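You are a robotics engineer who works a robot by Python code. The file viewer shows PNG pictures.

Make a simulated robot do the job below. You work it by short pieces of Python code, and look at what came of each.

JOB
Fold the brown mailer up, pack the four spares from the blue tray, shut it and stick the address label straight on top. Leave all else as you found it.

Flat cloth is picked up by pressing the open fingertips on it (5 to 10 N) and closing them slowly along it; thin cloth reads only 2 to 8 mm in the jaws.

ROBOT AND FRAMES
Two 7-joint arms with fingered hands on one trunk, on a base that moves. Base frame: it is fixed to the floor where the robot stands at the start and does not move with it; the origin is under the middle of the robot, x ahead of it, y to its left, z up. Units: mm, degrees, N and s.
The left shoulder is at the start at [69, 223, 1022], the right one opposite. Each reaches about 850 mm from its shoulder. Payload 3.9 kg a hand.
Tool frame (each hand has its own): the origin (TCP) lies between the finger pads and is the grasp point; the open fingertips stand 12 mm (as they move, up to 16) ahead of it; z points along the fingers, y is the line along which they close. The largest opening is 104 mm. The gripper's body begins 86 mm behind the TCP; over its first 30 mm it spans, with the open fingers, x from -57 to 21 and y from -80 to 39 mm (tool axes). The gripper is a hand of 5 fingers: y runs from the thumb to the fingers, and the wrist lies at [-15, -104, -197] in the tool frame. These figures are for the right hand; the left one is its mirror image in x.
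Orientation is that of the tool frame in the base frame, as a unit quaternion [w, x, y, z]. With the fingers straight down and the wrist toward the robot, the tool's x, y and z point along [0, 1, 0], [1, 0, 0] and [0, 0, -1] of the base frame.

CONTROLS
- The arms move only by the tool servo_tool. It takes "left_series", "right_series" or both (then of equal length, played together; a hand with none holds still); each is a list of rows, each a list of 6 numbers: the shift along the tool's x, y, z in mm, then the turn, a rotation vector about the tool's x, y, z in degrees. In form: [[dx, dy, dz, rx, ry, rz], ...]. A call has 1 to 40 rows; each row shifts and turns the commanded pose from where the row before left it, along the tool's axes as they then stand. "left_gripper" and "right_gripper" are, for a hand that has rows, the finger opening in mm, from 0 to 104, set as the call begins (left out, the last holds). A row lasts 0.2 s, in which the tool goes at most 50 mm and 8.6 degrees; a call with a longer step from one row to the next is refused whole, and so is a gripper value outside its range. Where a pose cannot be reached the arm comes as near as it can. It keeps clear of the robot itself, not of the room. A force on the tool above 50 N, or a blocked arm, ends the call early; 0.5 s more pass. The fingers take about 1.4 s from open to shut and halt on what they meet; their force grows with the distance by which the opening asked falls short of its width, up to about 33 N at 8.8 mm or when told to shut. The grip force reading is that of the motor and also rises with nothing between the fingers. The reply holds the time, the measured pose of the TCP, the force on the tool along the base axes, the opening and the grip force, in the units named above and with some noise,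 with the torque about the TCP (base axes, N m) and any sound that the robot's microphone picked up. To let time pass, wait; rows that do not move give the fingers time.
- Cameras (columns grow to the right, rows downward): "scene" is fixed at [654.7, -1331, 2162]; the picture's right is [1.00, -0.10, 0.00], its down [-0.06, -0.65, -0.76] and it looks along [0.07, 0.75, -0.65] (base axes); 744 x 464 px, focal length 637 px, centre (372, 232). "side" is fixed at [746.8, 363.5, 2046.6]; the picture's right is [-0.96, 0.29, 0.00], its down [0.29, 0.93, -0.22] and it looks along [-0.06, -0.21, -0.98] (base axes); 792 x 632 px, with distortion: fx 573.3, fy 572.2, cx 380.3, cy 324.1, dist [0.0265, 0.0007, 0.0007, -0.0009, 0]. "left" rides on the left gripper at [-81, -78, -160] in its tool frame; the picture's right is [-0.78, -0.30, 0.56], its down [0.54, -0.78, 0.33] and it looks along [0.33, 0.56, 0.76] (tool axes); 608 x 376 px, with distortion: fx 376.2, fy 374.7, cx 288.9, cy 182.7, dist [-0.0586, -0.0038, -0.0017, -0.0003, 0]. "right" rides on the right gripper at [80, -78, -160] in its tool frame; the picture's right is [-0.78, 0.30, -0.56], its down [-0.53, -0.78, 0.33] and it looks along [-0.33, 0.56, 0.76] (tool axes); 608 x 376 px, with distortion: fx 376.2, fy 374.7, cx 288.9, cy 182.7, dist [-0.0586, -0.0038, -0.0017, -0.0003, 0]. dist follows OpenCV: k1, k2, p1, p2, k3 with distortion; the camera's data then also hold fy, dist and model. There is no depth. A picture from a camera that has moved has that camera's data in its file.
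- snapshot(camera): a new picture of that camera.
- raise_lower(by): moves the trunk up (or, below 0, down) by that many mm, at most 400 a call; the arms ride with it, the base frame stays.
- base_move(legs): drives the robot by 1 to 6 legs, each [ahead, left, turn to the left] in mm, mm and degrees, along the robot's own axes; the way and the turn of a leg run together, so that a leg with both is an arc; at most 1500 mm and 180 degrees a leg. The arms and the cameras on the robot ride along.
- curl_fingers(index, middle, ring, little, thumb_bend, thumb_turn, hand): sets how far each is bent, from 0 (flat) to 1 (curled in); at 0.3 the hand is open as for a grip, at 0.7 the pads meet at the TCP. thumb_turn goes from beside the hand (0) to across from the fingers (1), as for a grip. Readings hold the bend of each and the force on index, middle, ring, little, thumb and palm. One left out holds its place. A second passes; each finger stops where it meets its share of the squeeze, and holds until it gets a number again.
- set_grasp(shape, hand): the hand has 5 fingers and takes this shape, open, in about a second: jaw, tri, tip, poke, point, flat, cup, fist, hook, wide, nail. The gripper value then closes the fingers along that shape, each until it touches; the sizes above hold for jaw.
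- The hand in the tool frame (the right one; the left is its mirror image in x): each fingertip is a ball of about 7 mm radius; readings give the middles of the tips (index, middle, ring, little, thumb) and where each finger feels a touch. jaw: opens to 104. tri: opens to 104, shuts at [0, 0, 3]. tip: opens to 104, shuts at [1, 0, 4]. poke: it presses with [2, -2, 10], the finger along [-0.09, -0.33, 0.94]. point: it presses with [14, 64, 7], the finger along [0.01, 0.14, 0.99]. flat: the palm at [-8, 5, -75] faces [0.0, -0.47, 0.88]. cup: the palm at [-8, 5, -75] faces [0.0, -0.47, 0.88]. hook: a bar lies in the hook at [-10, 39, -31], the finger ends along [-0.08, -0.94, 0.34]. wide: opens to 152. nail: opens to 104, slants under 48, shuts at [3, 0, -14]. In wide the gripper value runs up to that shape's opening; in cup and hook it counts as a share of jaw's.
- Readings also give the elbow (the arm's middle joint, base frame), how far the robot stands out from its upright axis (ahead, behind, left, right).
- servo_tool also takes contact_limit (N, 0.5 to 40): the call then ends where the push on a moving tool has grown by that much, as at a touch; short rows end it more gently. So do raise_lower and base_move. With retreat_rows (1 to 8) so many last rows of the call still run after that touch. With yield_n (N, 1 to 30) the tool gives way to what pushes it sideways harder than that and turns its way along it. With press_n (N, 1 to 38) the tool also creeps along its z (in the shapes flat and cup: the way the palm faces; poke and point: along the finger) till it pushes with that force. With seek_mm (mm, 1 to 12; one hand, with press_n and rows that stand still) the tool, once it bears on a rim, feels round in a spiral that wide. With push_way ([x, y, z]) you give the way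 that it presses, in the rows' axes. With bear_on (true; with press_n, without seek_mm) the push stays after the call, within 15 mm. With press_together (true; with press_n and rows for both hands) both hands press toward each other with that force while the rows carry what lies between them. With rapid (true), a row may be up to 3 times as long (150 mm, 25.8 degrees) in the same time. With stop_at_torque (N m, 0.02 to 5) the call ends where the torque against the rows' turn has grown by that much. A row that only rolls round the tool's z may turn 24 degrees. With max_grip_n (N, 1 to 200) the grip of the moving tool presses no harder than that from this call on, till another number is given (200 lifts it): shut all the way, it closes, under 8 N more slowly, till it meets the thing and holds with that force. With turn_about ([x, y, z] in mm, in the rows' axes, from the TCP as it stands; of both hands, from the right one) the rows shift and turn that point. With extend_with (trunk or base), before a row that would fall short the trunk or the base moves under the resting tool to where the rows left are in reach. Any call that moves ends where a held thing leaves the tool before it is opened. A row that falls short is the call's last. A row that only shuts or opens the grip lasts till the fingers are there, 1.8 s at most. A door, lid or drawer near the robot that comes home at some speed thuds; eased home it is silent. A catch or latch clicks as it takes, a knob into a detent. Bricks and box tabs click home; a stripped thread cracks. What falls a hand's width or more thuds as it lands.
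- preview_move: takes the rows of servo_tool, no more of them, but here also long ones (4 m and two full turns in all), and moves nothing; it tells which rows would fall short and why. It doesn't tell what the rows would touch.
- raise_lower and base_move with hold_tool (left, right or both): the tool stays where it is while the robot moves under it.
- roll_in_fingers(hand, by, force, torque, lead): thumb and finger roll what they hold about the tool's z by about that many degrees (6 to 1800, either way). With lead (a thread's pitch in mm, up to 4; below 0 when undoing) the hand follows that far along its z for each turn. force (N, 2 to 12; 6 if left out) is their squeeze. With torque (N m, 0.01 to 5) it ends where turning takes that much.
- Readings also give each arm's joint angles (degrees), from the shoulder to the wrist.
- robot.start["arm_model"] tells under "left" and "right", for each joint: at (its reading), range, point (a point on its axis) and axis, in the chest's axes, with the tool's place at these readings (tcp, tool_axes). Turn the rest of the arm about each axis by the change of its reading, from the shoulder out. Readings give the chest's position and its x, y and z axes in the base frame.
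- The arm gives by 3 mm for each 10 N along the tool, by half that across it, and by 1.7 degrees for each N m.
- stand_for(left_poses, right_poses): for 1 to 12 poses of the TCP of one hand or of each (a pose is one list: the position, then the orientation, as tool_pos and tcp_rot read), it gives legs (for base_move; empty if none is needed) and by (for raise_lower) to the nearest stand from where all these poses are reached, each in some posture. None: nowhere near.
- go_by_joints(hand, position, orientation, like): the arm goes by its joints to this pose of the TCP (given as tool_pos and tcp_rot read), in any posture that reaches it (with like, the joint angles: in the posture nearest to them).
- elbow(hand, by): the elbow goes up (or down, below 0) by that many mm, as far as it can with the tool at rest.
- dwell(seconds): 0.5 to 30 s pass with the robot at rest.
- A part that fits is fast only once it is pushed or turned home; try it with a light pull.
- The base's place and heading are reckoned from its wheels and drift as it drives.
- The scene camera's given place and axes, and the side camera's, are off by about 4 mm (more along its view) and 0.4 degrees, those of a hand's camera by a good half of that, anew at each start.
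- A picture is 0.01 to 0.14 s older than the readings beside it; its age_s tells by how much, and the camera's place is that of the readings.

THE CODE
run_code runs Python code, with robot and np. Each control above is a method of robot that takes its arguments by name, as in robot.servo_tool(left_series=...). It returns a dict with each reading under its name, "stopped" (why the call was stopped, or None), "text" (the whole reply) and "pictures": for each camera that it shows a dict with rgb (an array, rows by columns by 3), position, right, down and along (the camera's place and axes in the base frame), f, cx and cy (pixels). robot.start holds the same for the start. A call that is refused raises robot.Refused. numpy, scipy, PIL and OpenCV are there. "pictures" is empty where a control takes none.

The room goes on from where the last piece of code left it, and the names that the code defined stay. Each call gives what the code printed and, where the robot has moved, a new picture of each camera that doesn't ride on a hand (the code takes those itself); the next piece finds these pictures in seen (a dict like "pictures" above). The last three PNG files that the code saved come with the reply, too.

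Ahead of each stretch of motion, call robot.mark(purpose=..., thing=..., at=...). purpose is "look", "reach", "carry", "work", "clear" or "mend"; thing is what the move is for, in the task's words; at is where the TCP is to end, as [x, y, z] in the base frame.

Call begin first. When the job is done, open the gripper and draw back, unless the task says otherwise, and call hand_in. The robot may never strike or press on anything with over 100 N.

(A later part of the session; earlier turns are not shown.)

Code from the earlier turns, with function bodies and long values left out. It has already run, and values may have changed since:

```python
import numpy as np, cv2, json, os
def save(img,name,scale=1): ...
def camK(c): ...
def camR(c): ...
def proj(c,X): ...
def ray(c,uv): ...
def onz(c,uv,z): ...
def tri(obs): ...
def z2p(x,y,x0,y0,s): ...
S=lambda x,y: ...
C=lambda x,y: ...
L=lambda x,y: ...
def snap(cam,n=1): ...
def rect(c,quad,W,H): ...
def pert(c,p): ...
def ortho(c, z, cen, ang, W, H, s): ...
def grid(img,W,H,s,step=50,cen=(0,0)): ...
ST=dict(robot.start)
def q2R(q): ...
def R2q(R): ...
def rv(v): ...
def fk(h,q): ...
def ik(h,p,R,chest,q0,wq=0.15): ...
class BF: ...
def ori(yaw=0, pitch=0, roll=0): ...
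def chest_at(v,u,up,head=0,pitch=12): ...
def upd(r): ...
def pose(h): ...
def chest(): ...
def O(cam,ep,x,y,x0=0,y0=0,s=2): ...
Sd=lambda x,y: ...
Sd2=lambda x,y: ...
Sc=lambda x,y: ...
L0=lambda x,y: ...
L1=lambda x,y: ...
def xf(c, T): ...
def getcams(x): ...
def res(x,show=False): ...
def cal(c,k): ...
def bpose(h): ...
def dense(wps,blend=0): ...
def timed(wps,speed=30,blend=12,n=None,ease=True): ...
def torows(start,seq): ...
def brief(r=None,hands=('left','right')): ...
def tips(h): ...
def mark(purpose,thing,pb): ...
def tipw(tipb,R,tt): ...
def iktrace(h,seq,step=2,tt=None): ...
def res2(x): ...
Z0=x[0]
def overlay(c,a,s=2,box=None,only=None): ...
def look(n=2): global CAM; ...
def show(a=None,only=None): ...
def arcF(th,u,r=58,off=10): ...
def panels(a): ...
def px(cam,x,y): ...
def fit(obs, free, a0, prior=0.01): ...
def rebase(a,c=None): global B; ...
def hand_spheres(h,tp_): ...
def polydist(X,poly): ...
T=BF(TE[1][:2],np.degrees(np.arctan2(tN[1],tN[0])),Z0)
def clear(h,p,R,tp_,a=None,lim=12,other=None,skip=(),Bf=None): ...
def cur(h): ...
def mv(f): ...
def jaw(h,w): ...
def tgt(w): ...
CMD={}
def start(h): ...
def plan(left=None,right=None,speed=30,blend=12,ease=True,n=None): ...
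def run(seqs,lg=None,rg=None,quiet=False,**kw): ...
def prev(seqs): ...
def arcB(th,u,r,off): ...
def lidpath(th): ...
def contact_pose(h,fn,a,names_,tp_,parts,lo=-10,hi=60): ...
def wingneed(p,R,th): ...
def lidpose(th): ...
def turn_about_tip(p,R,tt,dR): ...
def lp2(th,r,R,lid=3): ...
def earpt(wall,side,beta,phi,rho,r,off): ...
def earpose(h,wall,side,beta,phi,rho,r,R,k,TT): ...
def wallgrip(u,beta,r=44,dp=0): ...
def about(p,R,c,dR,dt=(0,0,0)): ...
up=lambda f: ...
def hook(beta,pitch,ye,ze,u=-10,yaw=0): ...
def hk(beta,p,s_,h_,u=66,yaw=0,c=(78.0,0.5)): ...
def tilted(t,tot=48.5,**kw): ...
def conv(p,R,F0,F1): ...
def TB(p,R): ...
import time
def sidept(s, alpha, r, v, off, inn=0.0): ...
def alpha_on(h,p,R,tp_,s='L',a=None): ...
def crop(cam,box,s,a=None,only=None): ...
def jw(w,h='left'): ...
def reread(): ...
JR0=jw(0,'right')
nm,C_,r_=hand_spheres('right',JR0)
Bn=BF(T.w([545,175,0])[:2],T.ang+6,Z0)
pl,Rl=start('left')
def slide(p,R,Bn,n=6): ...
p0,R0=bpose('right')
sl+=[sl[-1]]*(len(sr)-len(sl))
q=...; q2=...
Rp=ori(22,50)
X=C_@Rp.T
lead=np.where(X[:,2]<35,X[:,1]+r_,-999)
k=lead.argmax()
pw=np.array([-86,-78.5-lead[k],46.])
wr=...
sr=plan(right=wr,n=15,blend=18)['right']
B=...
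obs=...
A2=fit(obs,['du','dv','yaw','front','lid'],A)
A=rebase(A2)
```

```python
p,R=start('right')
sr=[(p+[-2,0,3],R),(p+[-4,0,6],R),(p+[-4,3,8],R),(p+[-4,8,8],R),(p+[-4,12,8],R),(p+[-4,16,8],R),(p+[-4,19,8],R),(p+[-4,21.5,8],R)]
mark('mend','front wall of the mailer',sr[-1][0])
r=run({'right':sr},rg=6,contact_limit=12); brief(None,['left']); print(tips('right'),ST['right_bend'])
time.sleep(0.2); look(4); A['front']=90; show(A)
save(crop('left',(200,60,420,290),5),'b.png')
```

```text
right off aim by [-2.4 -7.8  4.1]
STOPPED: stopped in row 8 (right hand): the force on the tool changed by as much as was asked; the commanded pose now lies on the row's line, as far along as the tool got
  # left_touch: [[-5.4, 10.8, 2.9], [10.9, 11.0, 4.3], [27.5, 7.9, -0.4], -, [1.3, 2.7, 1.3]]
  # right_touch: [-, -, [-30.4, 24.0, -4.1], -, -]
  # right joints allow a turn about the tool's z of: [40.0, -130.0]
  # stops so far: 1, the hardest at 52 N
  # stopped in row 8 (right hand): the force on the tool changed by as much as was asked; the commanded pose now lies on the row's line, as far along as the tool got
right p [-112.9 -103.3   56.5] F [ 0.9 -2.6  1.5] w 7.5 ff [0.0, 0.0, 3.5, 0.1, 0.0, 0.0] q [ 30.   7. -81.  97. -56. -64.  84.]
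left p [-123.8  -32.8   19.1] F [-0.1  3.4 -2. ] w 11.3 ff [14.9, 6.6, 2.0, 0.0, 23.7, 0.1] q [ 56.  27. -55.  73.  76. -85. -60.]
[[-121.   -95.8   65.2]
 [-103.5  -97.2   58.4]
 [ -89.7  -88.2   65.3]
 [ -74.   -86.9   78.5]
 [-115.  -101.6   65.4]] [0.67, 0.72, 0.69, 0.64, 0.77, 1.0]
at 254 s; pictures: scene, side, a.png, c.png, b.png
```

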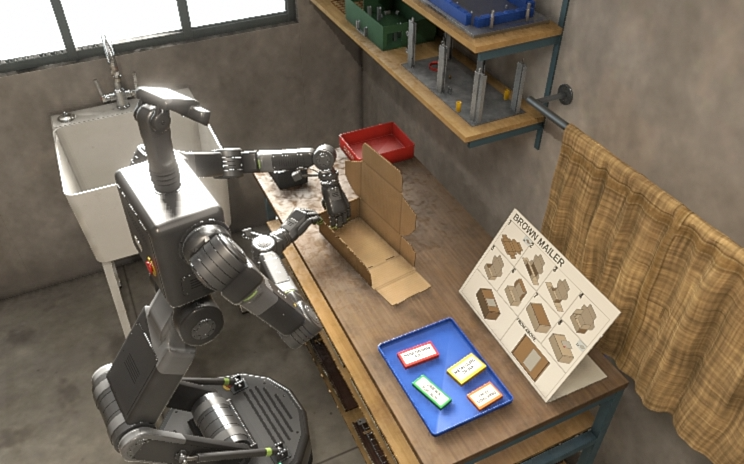

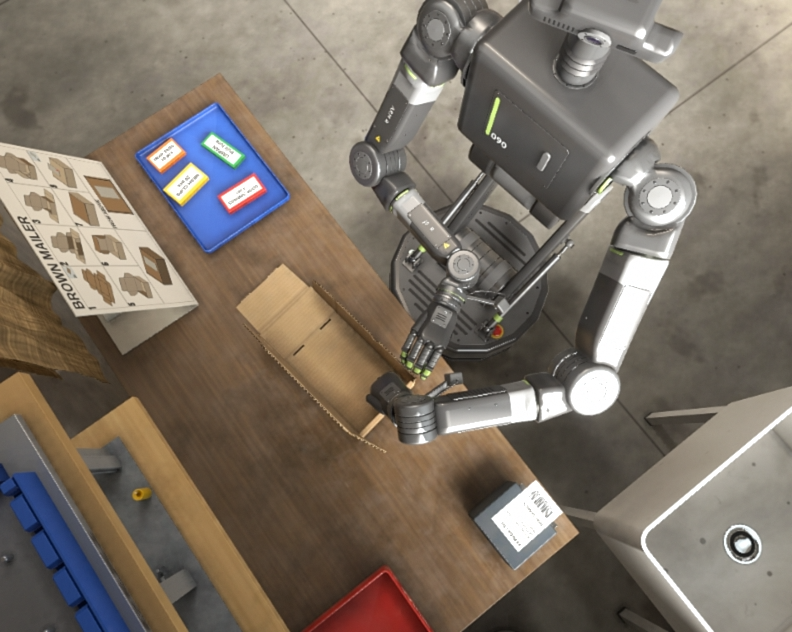

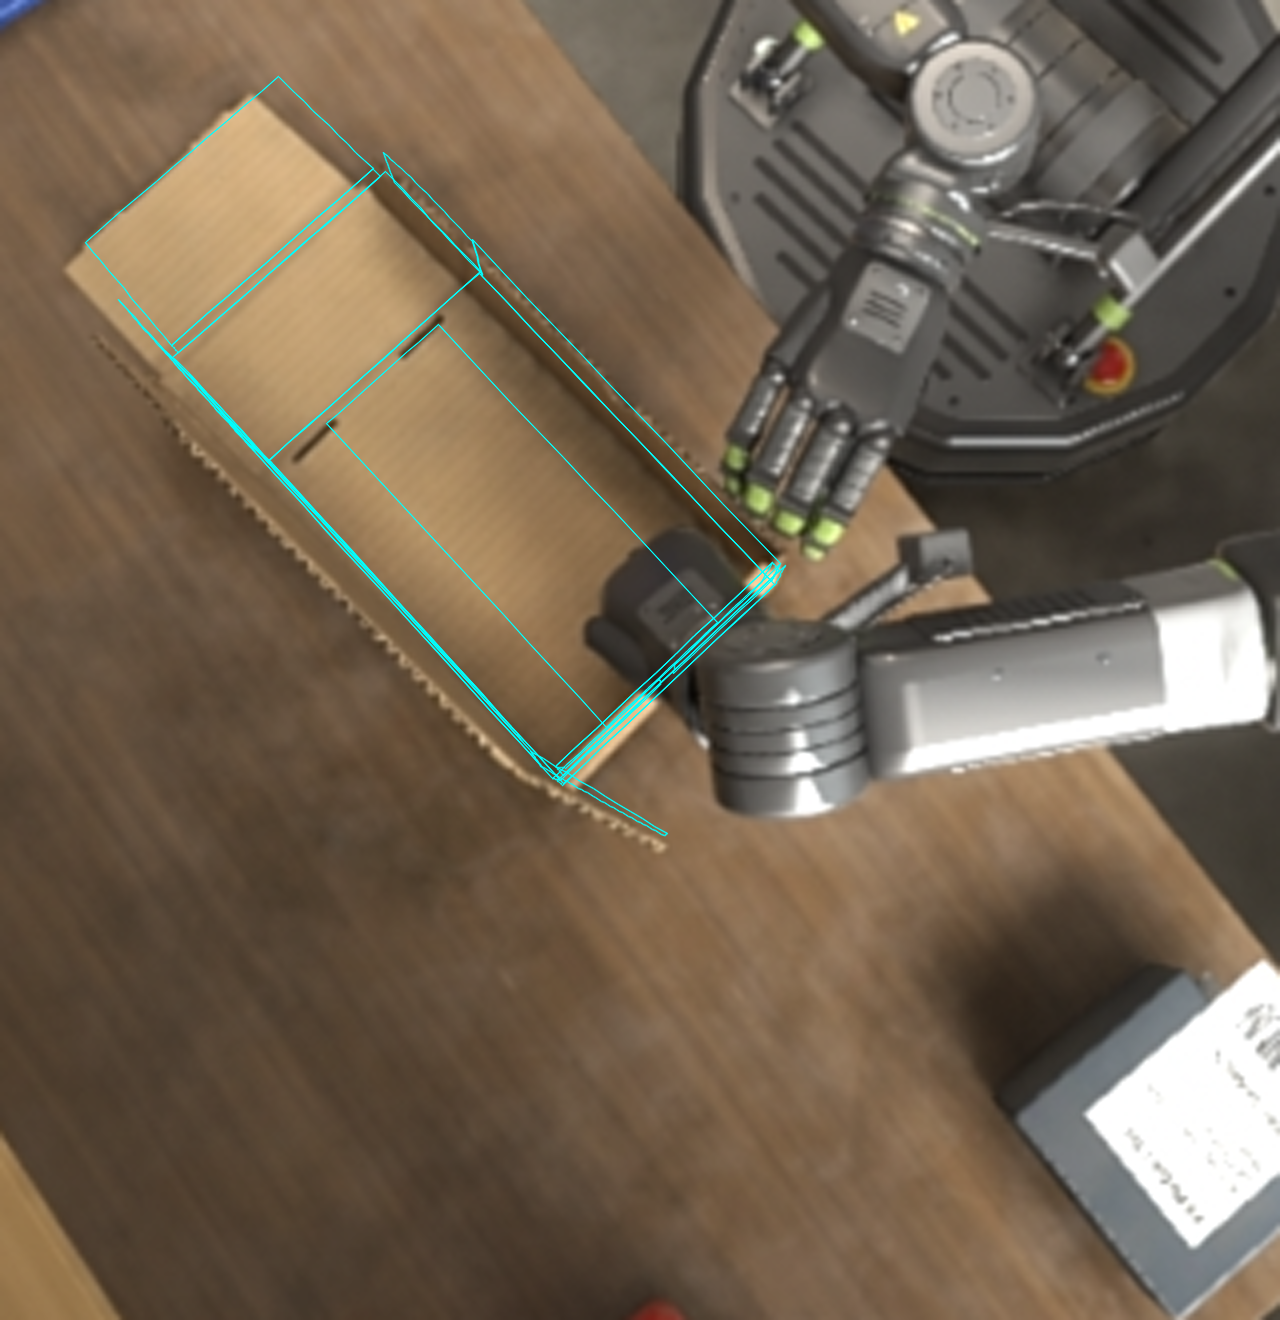

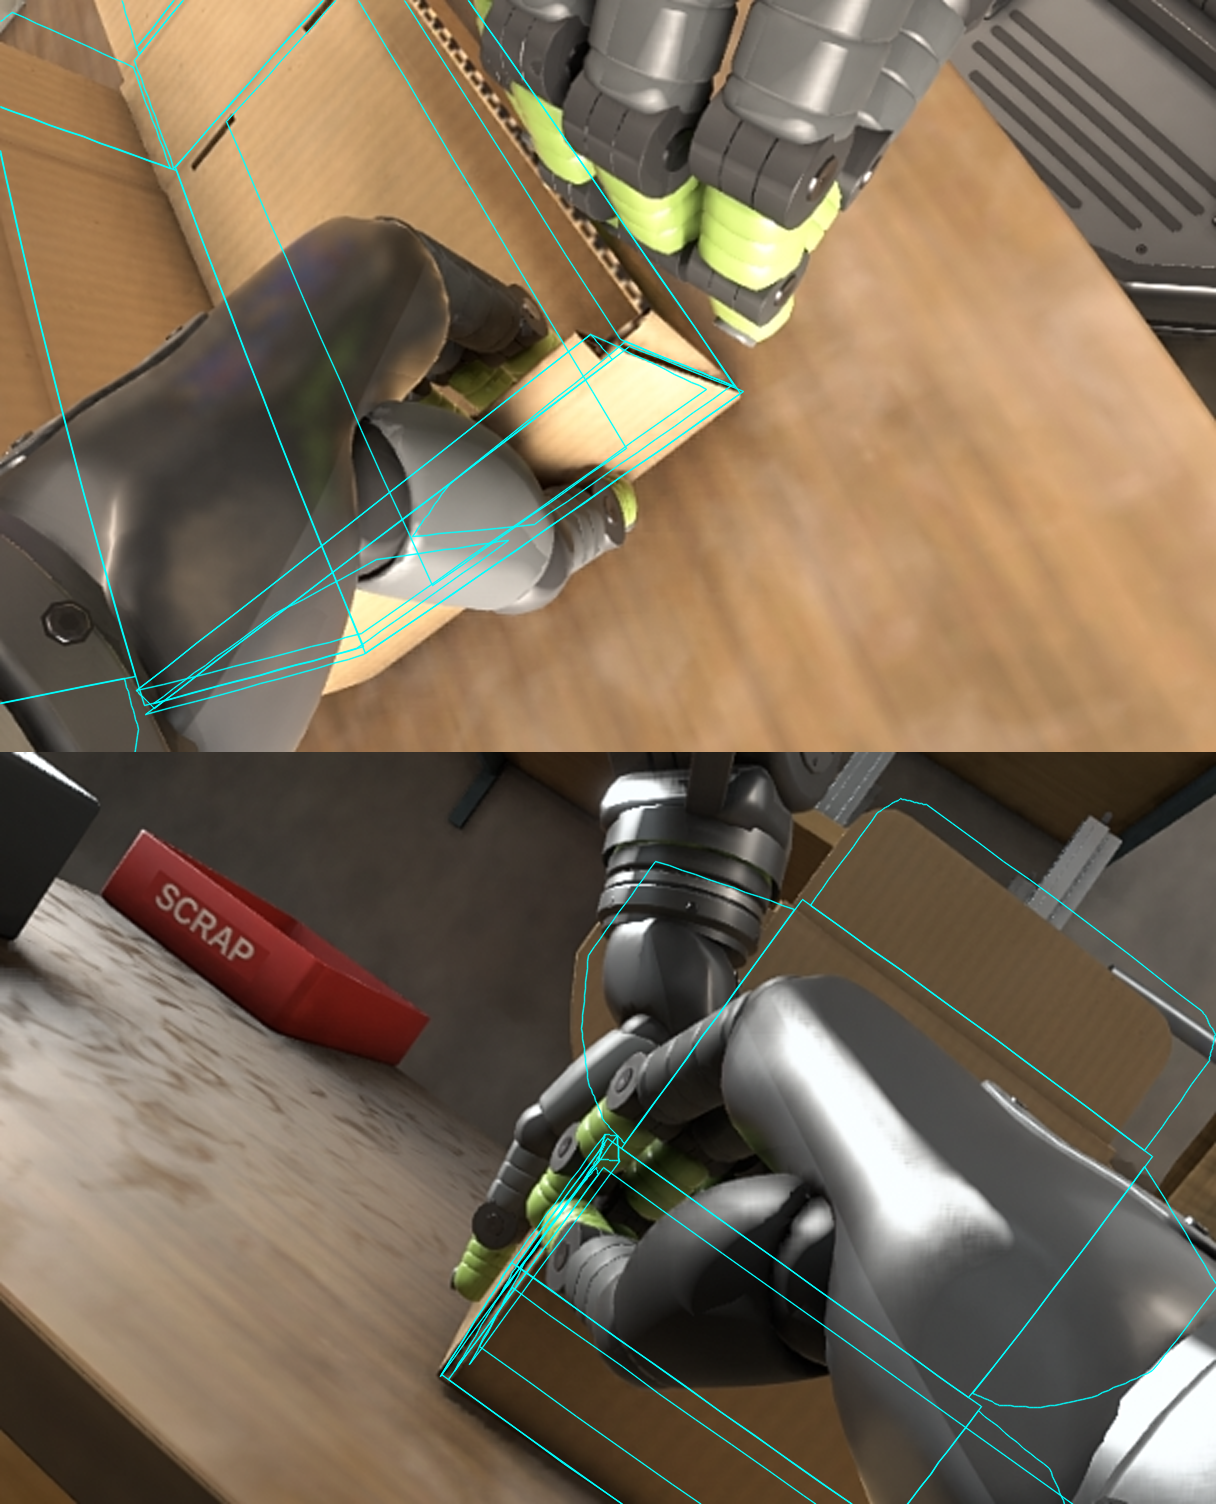

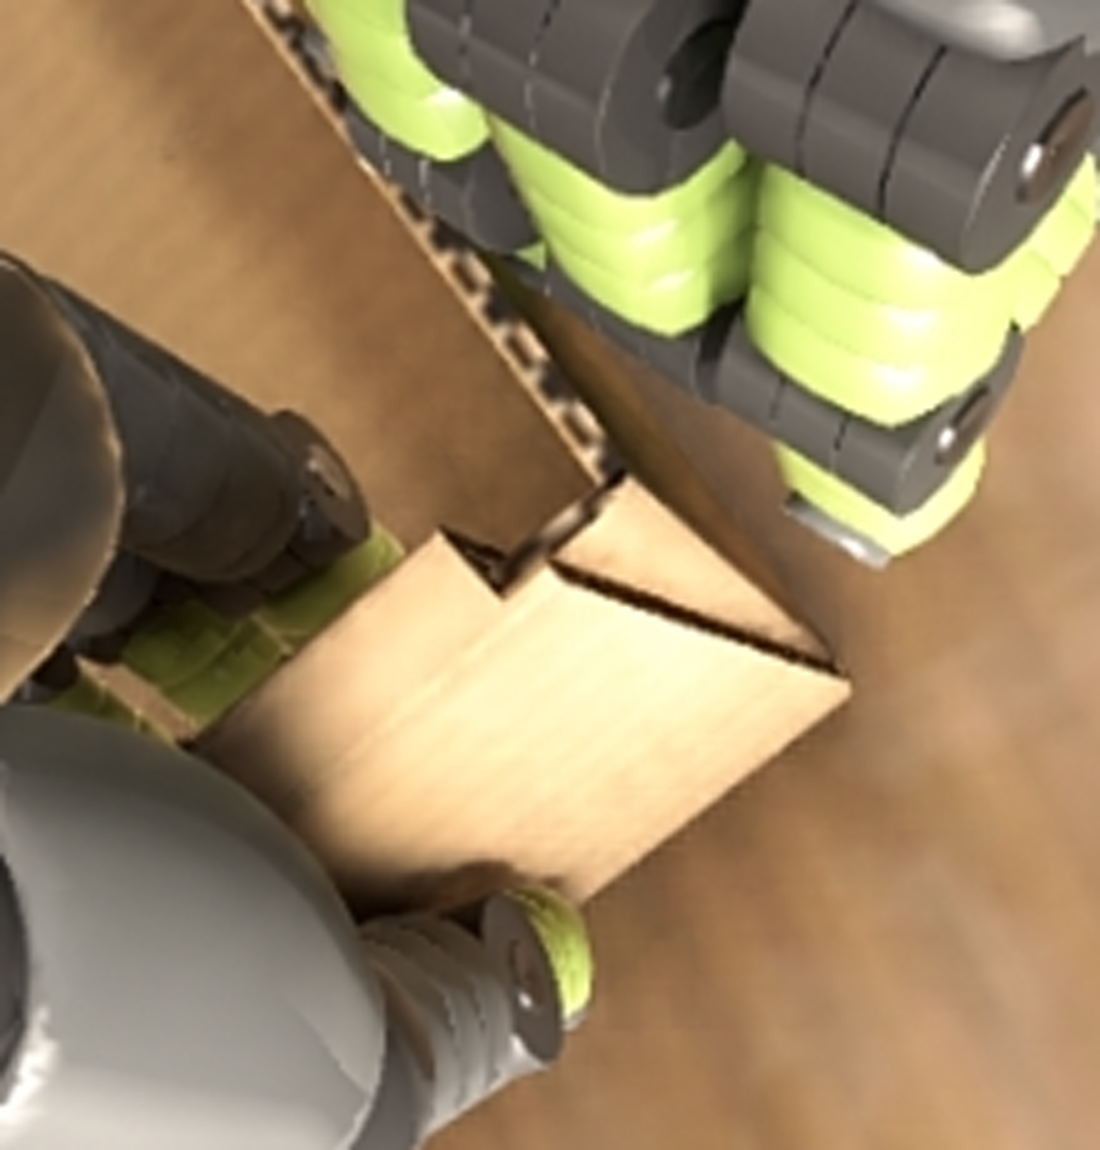

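```python
pl,Rl=bpose('left')
mark('mend','left side of the mailer (hold down)',pl)
r=upd(robot.servo_tool(left_series=[[0]*6]*5,press_n=12,bear_on=True,push_way=list(Rl.T@[0,0,-1]))); brief(r); CMD.pop('left',None)
CMD.pop('right',None); p,R=bpose('right')
sr=[(p+[-5,-1,-2],R),(p+[-10,0,-4],R),(p+[-10,4,-4],R),(p+[-10,8,-4],R),(p+[-10,11,-4],R),(p+[-10,14,-4],R),(p+[-10,16,-4],R)]
mark('mend','front wall of the mailer',sr[-1][0])
r=run({'right':sr},contact_limit=20); brief(None,['left']); print(tips('right'))
time.sleep(0.2); look(4); show(A)
save(crop('left',(200,60,420,290),5),'b.png')
```

```text
# left_mean force: [0.96, 2.52, 9.64]
  # left_touch: [[-5.1, 12.0, 3.1], [9.9, 11.0, 4.4], [27.0, 8.2, -1.4], -, [1.3, 1.3, 0.7]]
  # right_mean force: [-2.08, -1.43, -0.19]
  # right_touch: [-, [-14.3, 27.0, 2.5], [-31.1, 23.1, -2.6], -, -]
  # left joints allow a turn about the tool's z of: [80.0, -110.0]
  # stops so far: 1, the hardest at 52 N
left p [-123.4  -31.2   16. ] F [-2.3  0.3 12.2] w 11.4 ff [15.7, 6.9, 2.1, 0.0, 26.5, 0.0] q [ 56.  27. -55.  73.  75. -84. -61.]
right p [-111.2 -104.1   55.3] F [ 0.1 -3.1 -0.2] w 5.3 ff [0.0, 0.7, 2.2, 0.0, 0.0, 0.1] q [ 30.   8. -81.  97. -56. -63.  84.]
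right off aim by [-2.6 -5.2  2.6]
  # left_touch: [[-4.7, 11.7, 3.1], [10.8, 10.2, 4.1], [26.9, 7.9, -0.4], -, [1.4, 0.8, 1.1]]
  # right_touch: [-, [-15.6, 28.2, 1.2], [-32.1, 14.4, 3.9], -, -]
  # right joints allow a turn about the tool's z of: [30.0, -130.0]
  # stops so far: 1, the hardest at 52 N
right p [-123.8  -93.2   53.9] F [ 1.2 -9.9  3.9] w 5.2 ff [0.0, 2.5, 7.5, 0.1, 0.0, 0.0] q [ 31.   5. -80.  93. -56. -62.  85.]
left p [-122.9  -29.2   16.7] F [-2.8  8.9 12.1] w 12.0 ff [15.7, 5.6, 1.8, 0.1, 26.3, 0.0] q [ 56.  27. -55.  72.  75. -84. -61.]
[[-134.   -86.7   58.7]
 [-118.   -80.3   59.1]
 [-101.   -78.4   61.4]
 [ -84.5  -80.6   72.5]
 [-122.6  -97.2   43.5]]
at 257 s; pictures: scene, side, a.png, c.png, b.png
```

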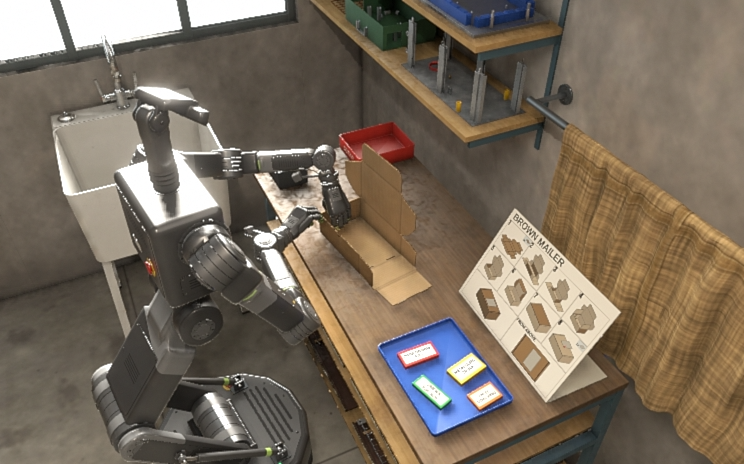

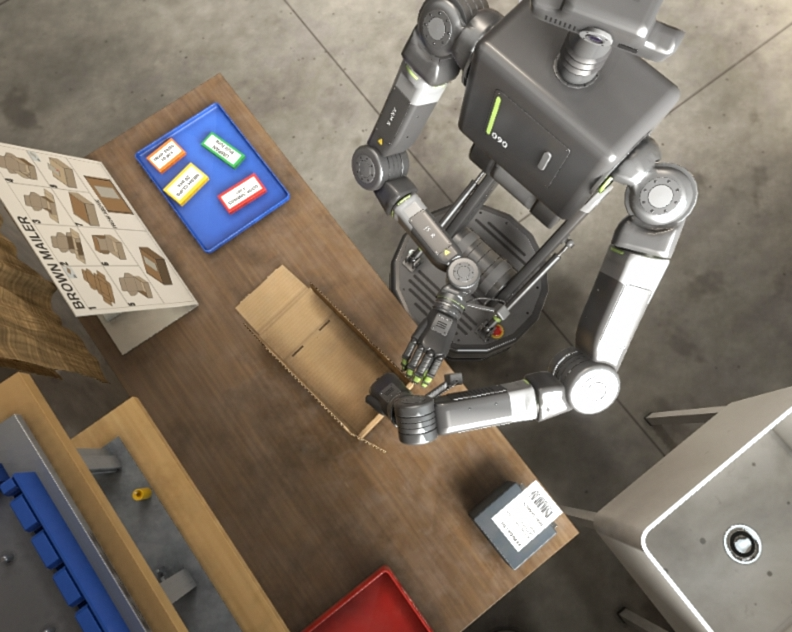

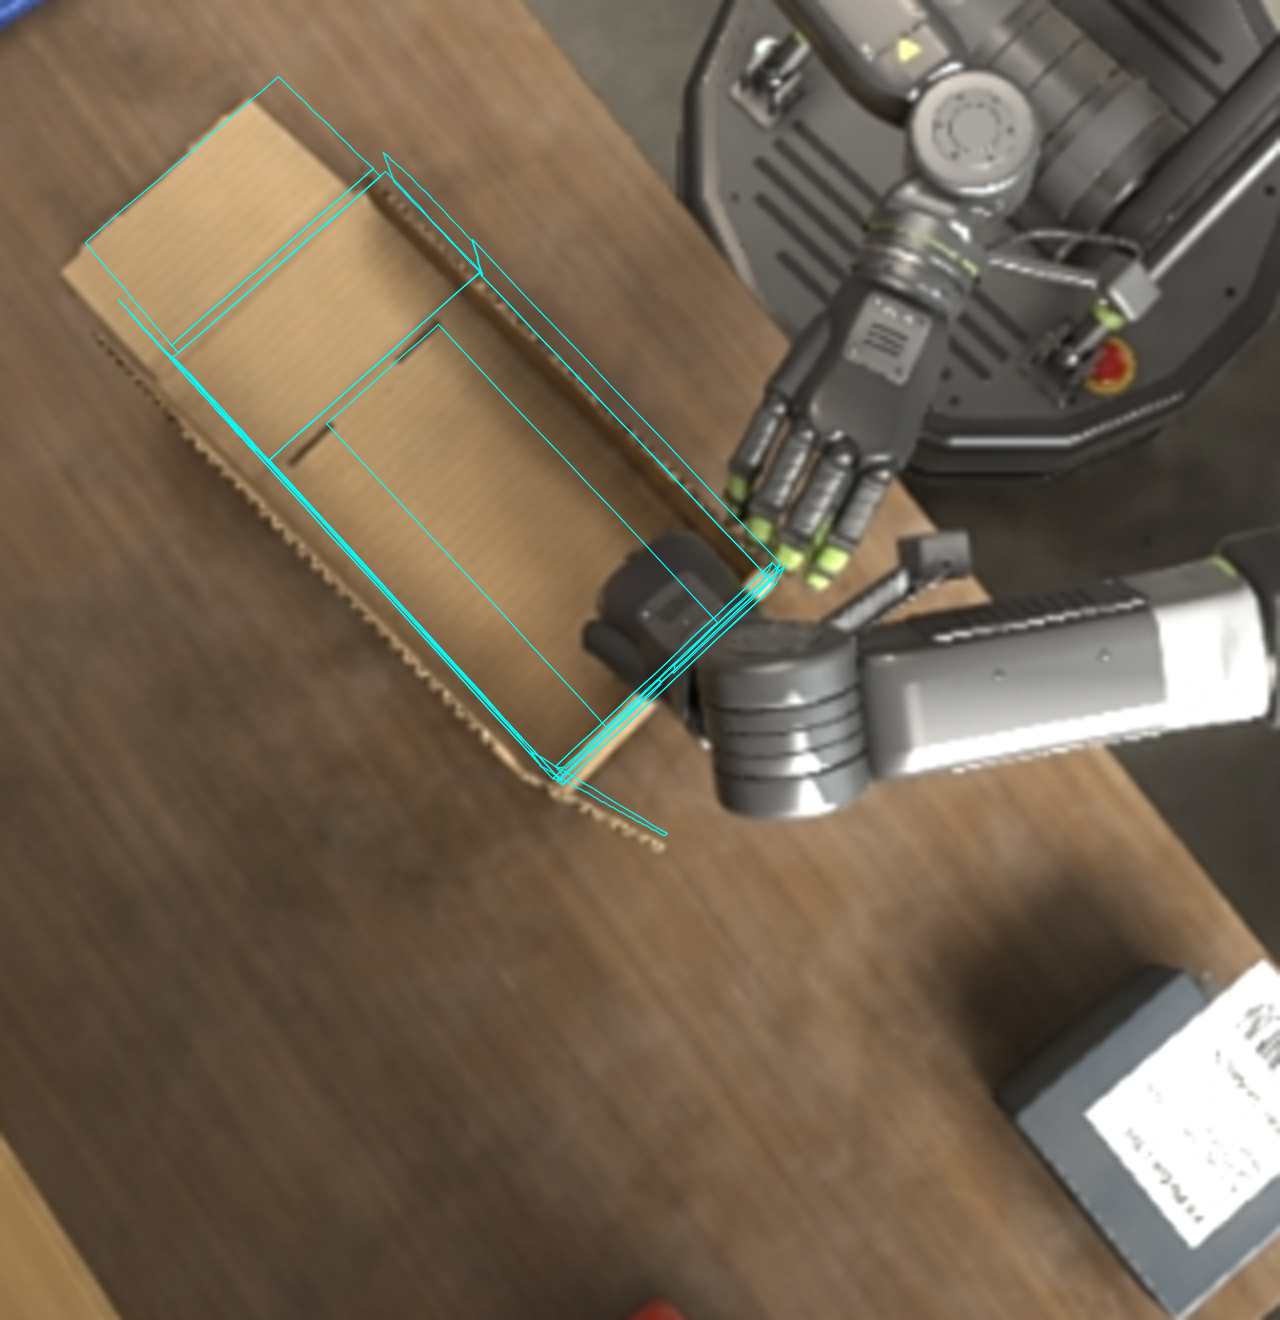

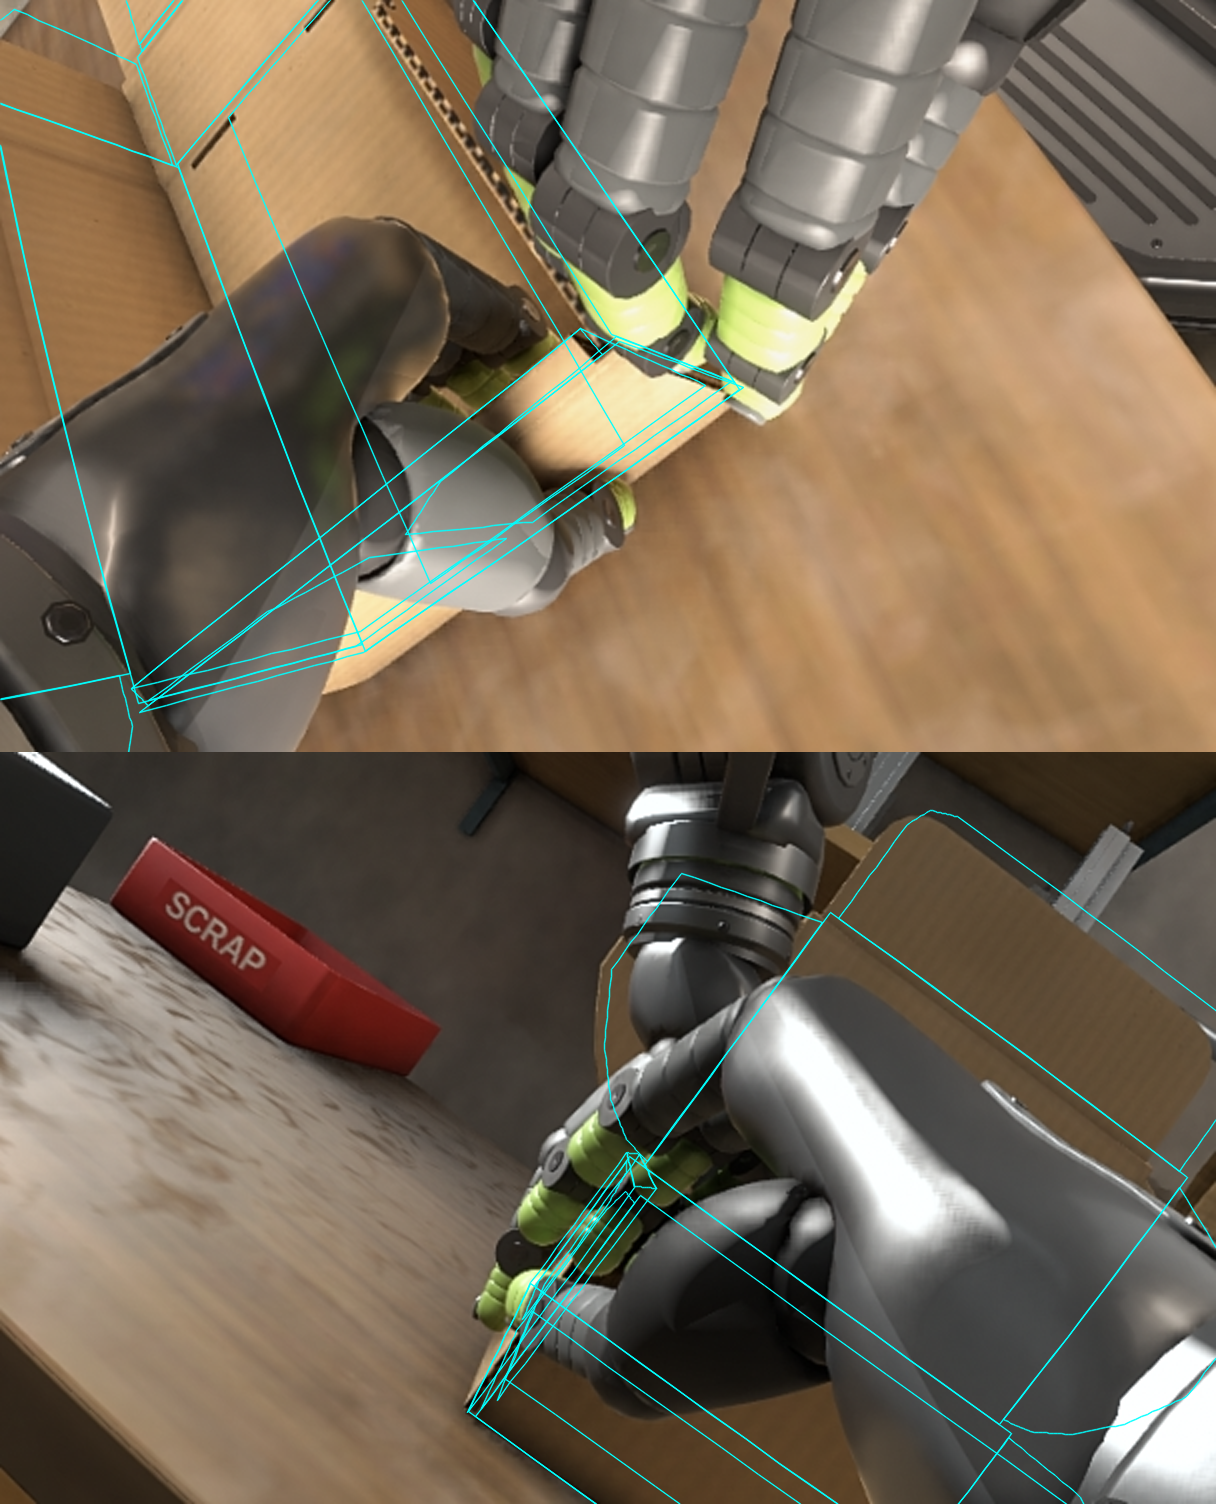

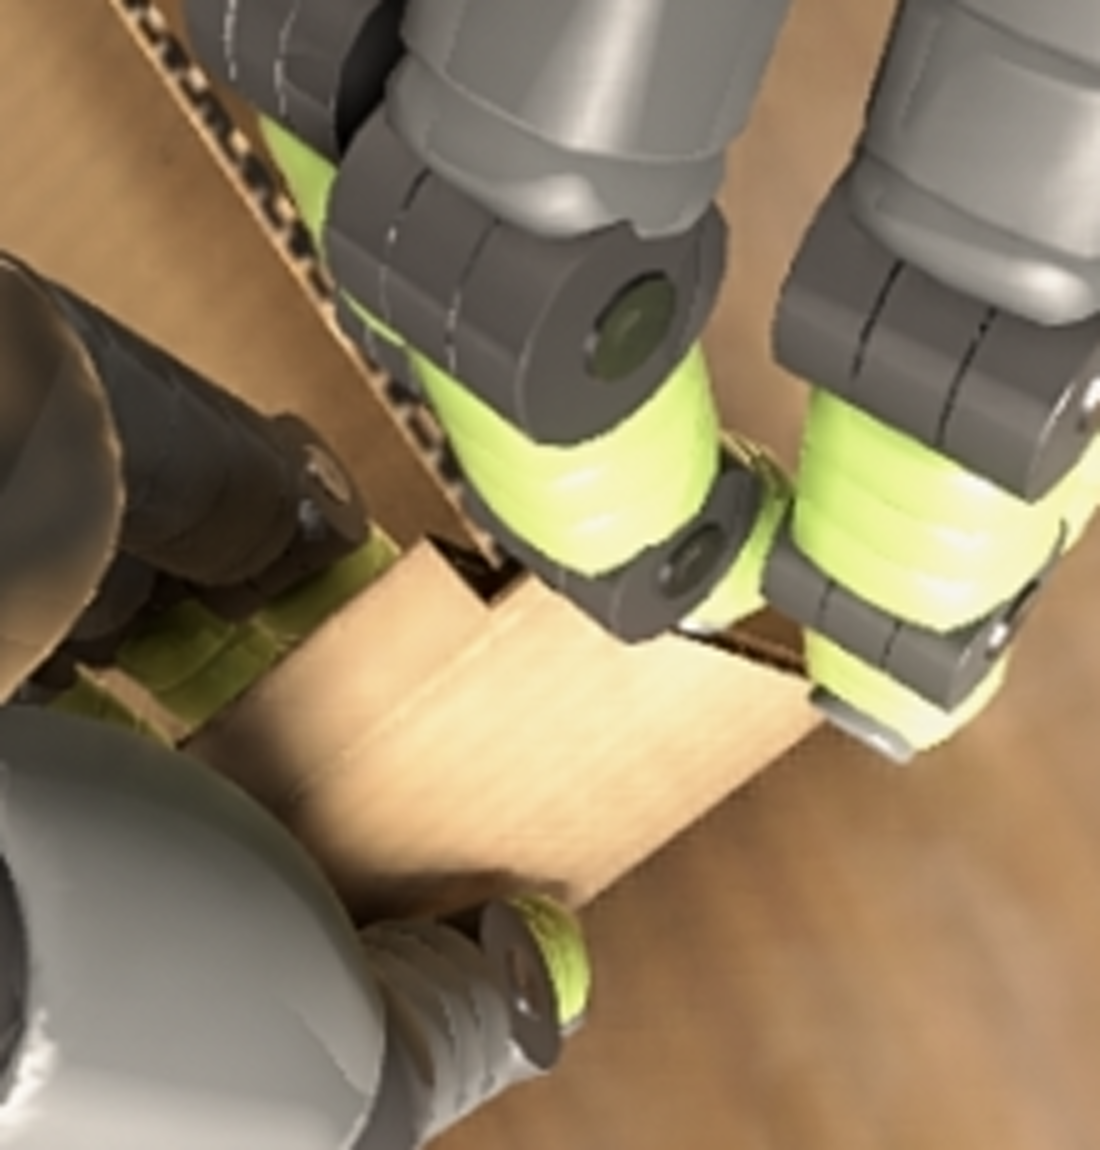

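```python
pl,Rl=bpose('left')
mark('work','left inner flap of the mailer (tabs into slots)',pl)
r=upd(robot.servo_tool(left_series=[[0]*6]*8,press_n=36,push_way=list(Rl.T@[0,0,-1]))); brief(r); CMD.pop('left',None)
print(tips('left'),np.array(ST['left_fingertips']))
time.sleep(0.1); look(4)
save(crop('left',(200,60,420,290),5),'b.png')
```

```text
# left_mean force: [4.1, 7.28, 30.11]
  # left_touch: [[-6.0, 9.7, 0.1], [7.9, 8.8, 4.6], [27.2, 7.3, 0.0], -, [0.0, -0.6, 1.3]]
  # right_mean force: [-6.49, -3.65, 0.8]
  # right_touch: [-, [-14.3, 29.4, 0.4], [-31.7, 16.8, 4.2], -, -]
  # left joints allow a turn about the tool's z of: [70.0, -70.0]
  # stops so far: 1, the hardest at 52 N
left p [-120.5  -28.1   10.2] F [-4.2  6.6 35.5] w 13.7 ff [19.5, 8.3, 1.1, 0.1, 33.9, 0.0] q [ 56.  26. -55.  71.  75. -83. -62.]
right p [-122.9  -93.8   52.2] F [-0.6 -6.1  0.1] w 6.2 ff [0.0, 1.0, 4.9, 0.0, 0.1, 0.1] q [ 31.   5. -80.  93. -55. -61.  85.]
[[-108.2  -35.1    6.7]
 [-107.8  -18.2    5.9]
 [-106.8   -1.8    9.3]
 [ -99.4   12.3   18.5]
 [-125.9  -29.7    9.6]] [[ -6.3  13.2   0.3]
 [ 10.6  12.8   1.4]
 [ 27.   12.1  -1.8]
 [ 41.6  16.3 -12.3]
 [ -1.9  -5.    1.9]]
at 259 s; pictures: scene, side, b.png
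```

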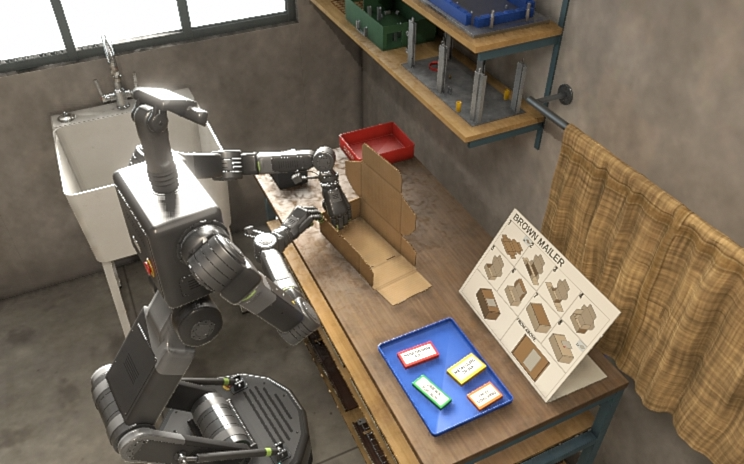

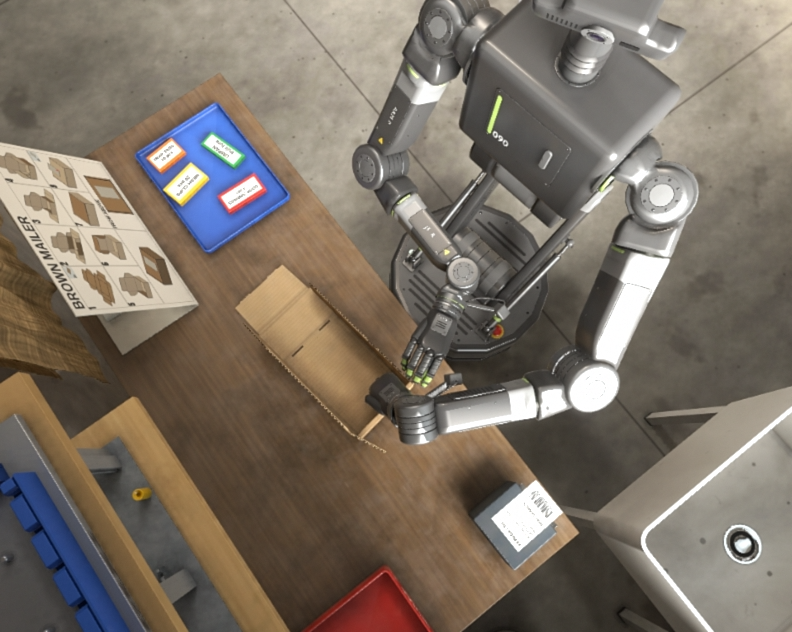

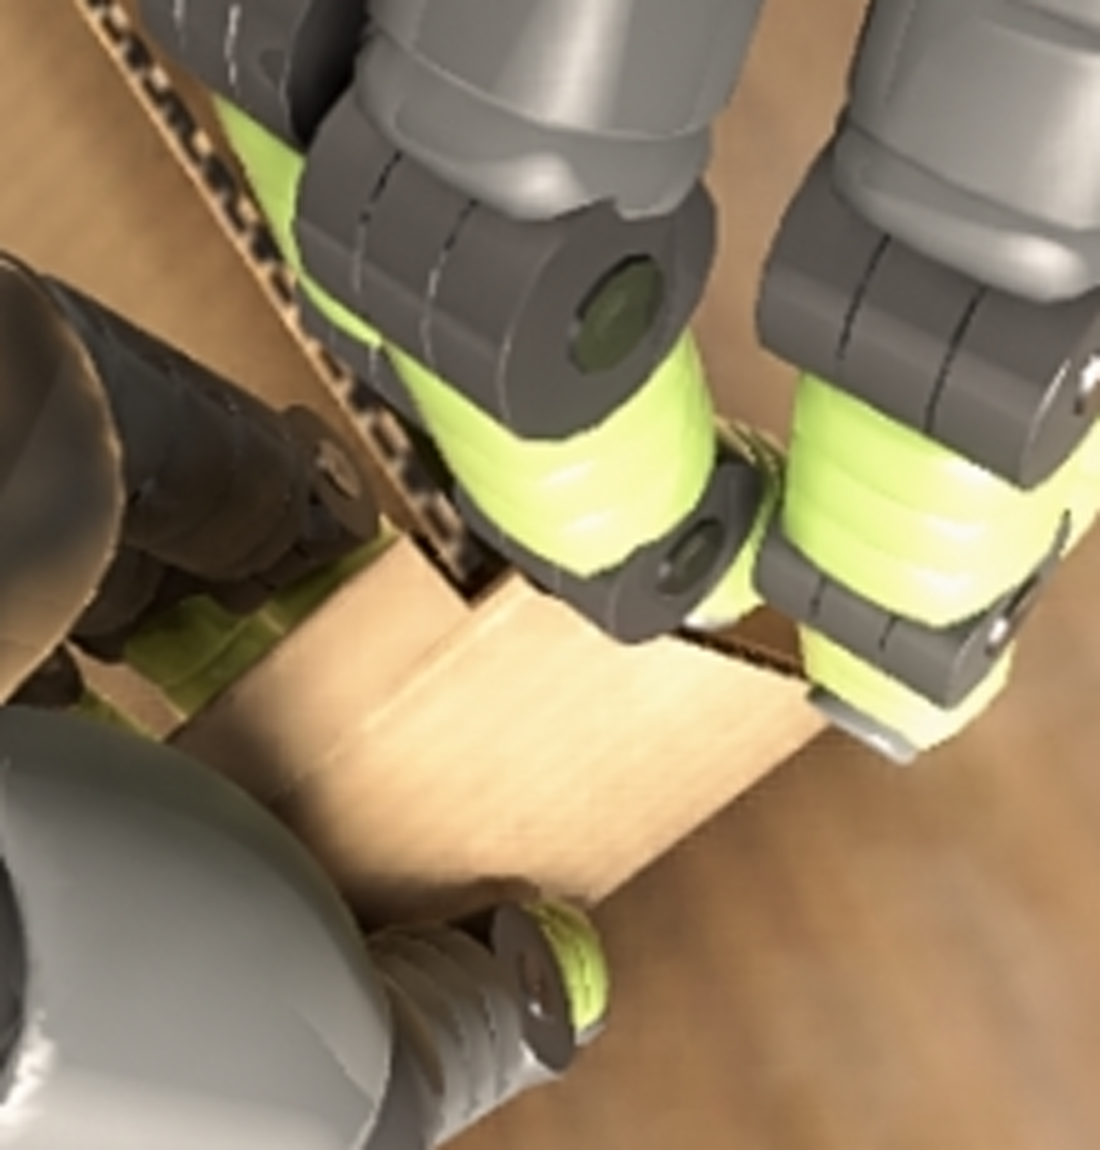

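```python
pl,Rl=bpose('left')
r=upd(robot.servo_tool(left_series=[[0]*6]*4,press_n=9,bear_on=True,push_way=list(Rl.T@[0,0,-1]))); brief(r)
look(4)
obs=[('side','inR',2,61,272),('side','inR',1,250,97),('side','slots',2,310,446),('side','slots',1,418,342),('left','slots',2,213,142),('side','wingL',5,664,850)]
A2=fit(obs,['du','dv','yaw'],A); A=rebase(A2)
print(tips('left'),tips('right'))
res=[]
for w in(6,30,50):
  for yaw in(0,15,30,45,60):
    for pitch in(25,35,45,55,65):
      for k in(0,1,2):
        R=ori(yaw,pitch); t=jw(w,'right'); p,_=tipw([-114.5,-66,89],R,t[k])
        c=clear('right',p,R,t,{**A,'front':90},other=cur('left'),lim=40,skip=('spineL','inL','sideL','frontL'))
        c2=clear('right',p,R,t,{**A,'front':90},lim=40,skip=('front','base','table')); c2={a:b for a,b in c2.items() if not a.startswith(['index','middle','ring'][k])}
        res.append((min(list(c.values())+list(c2.values())+[40]),w,yaw,pitch,k,c))
for x in sorted(res,key=lambda t:-t[0])[:12]: print(x)
```

```text
# left_mean force: [7.28, 6.56, 17.6]
  # left_touch: [[-6.6, 10.9, 2.3], [8.8, 9.6, 4.7], [26.9, 6.2, -0.2], -, [0.1, -0.2, 1.1]]
  # right_mean force: [-7.68, -3.81, 2.14]
  # right_touch: [-, [-14.1, 27.9, 0.8], [-32.0, 16.3, 4.4], -, -]
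  # left joints allow a turn about the tool's z of: [80.0, -90.0]
  # stops so far: 1, the hardest at 52 N
left p [-122.3  -28.5   12.1] F [-1.1 10.5  9. ] w 13.5 ff [19.0, 7.5, 1.3, 0.0, 28.1, 0.0] q [ 56.  26. -55.  72.  75. -84. -62.]
right p [-123.1  -92.8   53. ] F [ 0.9 -9.5  3.5] w 4.9 ff [0.0, 1.5, 8.3, 0.0, 0.0, 0.0] q [ 31.   5. -80.  93. -56. -61.  85.]
{'front': 90, 'du': -2.5, 'dv': 10.9, 'yaw': 1.9, 'back': 88.5, 'lid': 2.4, 'frontL': 90, 'frontR': 0, 'rx': 0, 'dz': 0, 'wingL': 16.8, 'backL': 90, 'ry': 0, 'sideL': 90, 'sideR': 0, 'inL': 180, 'spL': -30}
res [0.4 0.8 0.3 0.4 3.3 0.3]
frame [763.5 192.9 823.7] 28.4
[[-108.2  -42.6    7.7]
 [-106.1  -25.3    7. ]
 [-106.5   -9.7   10.8]
 [ -98.5    4.3   20. ]
 [-125.2  -34.7   11.3]] [[-133.9  -92.8   57.8]
 [-117.3  -87.7   58. ]
 [-101.4  -84.2   61.2]
 [ -84.2  -88.1   71.4]
 [-122.9 -103.7   42.6]]
(6, 30, 15, 65, 2, {'little_tip/hand': 6, 'middle_tip/hand': 6, 'ring_tip/front': 7, 'ring_tip/hand': 7, 'middle/hand': 7, 'little_tip/front': 9})
(5, 6, 15, 65, 2, {'middle/hand': 5, 'middle_tip/hand': 5, 'little_tip/hand': 6, 'ring_tip/front': 7, 'ring_tip/hand': 7, 'ring/hand': 7})
(5, 50, 15, 55, 2, {'little_tip/hand': 5, 'middle/hand': 5, 'middle_tip/hand': 5, 'ring_tip/front': 7, 'ring_tip/hand': 7, 'ring/hand': 8})
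(5, 50, 15, 65, 2, {'middle_tip/hand': 5, 'little_tip/hand': 6, 'ring_tip/front': 7, 'ring_tip/hand': 7, 'little_tip/front': 9, 'middle/hand': 9})
(4, 50, 15, 55, 1, {'ring_tip/hand': 4, 'ring_tip/front': 5, 'little_tip/hand': 6, 'middle_tip/front': 7, 'middle_tip/hand': 7, 'middle/hand': 8})
(3, 30, 0, 55, 1, {'ring_tip/front': 3, 'middle/hand': 5, 'middle_tip/hand': 6, 'middle_tip/front': 7, 'ring_tip/hand': 7, 'index_tip/hand': 9})
(3, 30, 0, 65, 1, {'ring_tip/front': 3, 'thumb_tip/front': 6, 'middle_tip/front': 7, 'ring_tip/hand': 7, 'middle_tip/hand': 7, 'little_tip/front': 8})
(3, 30, 15, 55, 1, {'ring_tip/hand': 3, 'middle/hand': 5, 'middle_tip/hand': 5, 'ring_tip/front': 6, 'little_tip/hand': 6, 'middle_tip/front': 7})
(3, 50, 0, 45, 1, {'ring_tip/front': 3, 'middle/hand': 4, 'middle_tip/hand': 5, 'middle_tip/front': 7, 'ring_tip/hand': 8, 'index/hand': 10})
(3, 50, 15, 45, 1, {'ring_tip/hand': 3, 'middle/hand': 4, 'ring_tip/front': 5, 'middle_tip/hand': 5, 'little_tip/hand': 6, 'middle_tip/front': 7})
(3, 50, 15, 65, 1, {'ring_tip/hand': 3, 'ring_tip/front': 4, 'little_tip/front': 7, 'middle_tip/front': 7, 'little_tip/hand': 7, 'middle_tip/hand': 7})
(2, 30, 0, 65, 2, {'middle_tip/hand': 2, 'middle/hand': 3, 'index_tip/hand': 4, 'ring_tip/front': 7, 'ring_tip/hand': 7, 'little_tip/front': 8})
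at 260 s; pictures: scene, side
```

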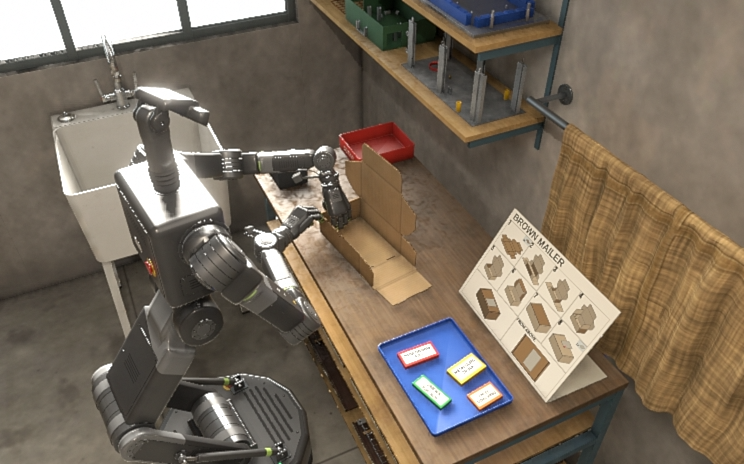

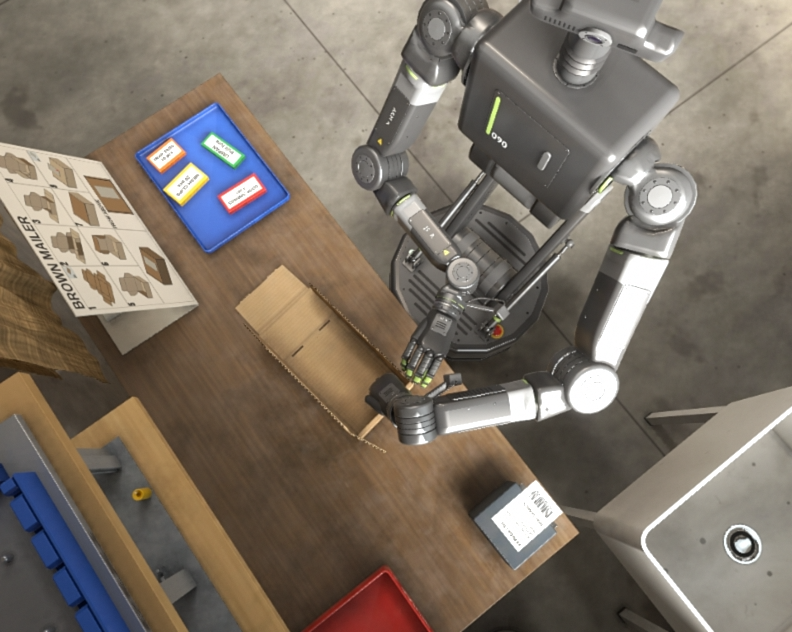

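```python
CMD.pop('right',None); p,R=bpose('right')
Rs=ori(16,56); t=jw(44,'right')
ps,_=tipw([-113.5,-68,99],Rs,t[1])
wr=[(p+[0,-14,2],R),(ps+[0,-30,-8],Rs),(ps+[0,-14,1],Rs),(ps,Rs)]
sr=plan(right=wr,n=7,blend=6)['right']
for i,(pp,RR_) in enumerate(sr): print(np.round(pp),clear('right',pp,RR_,jw(min(44,6+15*(i+1)),'right'),A,other=cur('left'),lim=8))
if prev({'right':sr}):
    mark('reach','spine of the left side',ps)
    r=run({'right':sr},rg=44); print(tips('right'))
    time.sleep(0.2); look(4); show(A); save(crop('left',(200,60,420,290),5,A),'b.png')
```

```text
[-124. -105.   54.] {'ring_tip/front': 0, 'middle_tip/sideL': 0, 'middle_tip/front': 2, 'middle_tip/frontL': 2, 'little_tip/front': 3, 'middle_tip/spineL': 4}
[-123. -113.   56.] {'ring_tip/front': 4, 'middle_tip/sideL': 4, 'middle_tip/front': 5, 'middle_tip/frontL': 5, 'middle_tip/spineL': 8}
[-121. -118.   62.] {'middle_tip/sideL': 8}
[-119. -119.   68.] {}
[-118. -108.   74.] {}
[-118.  -97.   75.] {}
[-118.  -92.   75.] {'ring_tip/hand': 3, 'middle_tip/hand': 6}
every row is in reach
right off aim by [ 0.8  3.5 -0.8]
  # left_touch: [[-5.4, 10.7, 1.3], [7.7, 9.9, 5.4], [27.1, 6.9, -0.5], -, [0.2, 0.0, 1.6]]
  # right_touch: [-, -, [-32.3, 33.4, 3.9], -, -]
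  # right joints allow a turn about the tool's z of: [30.0, -140.0]
  # stops so far: 1, the hardest at 52 N
right p [-117.6  -88.7   74. ] F [ 0.  -2.1  0.8] w 45.2 ff [0.0, 0.0, 0.0, 0.0, 0.0, 0.0] q [ 31.   4. -80.  93. -60. -64.  87.]
[[-128.3  -71.4   96.1]
 [-112.6  -66.7   95.5]
 [ -95.3  -65.4   96.9]
 [ -79.5  -69.7  107.5]
 [-113.5 -102.9   47.1]]
at 262 s; pictures: scene, side, a.png, c.png, b.png
```

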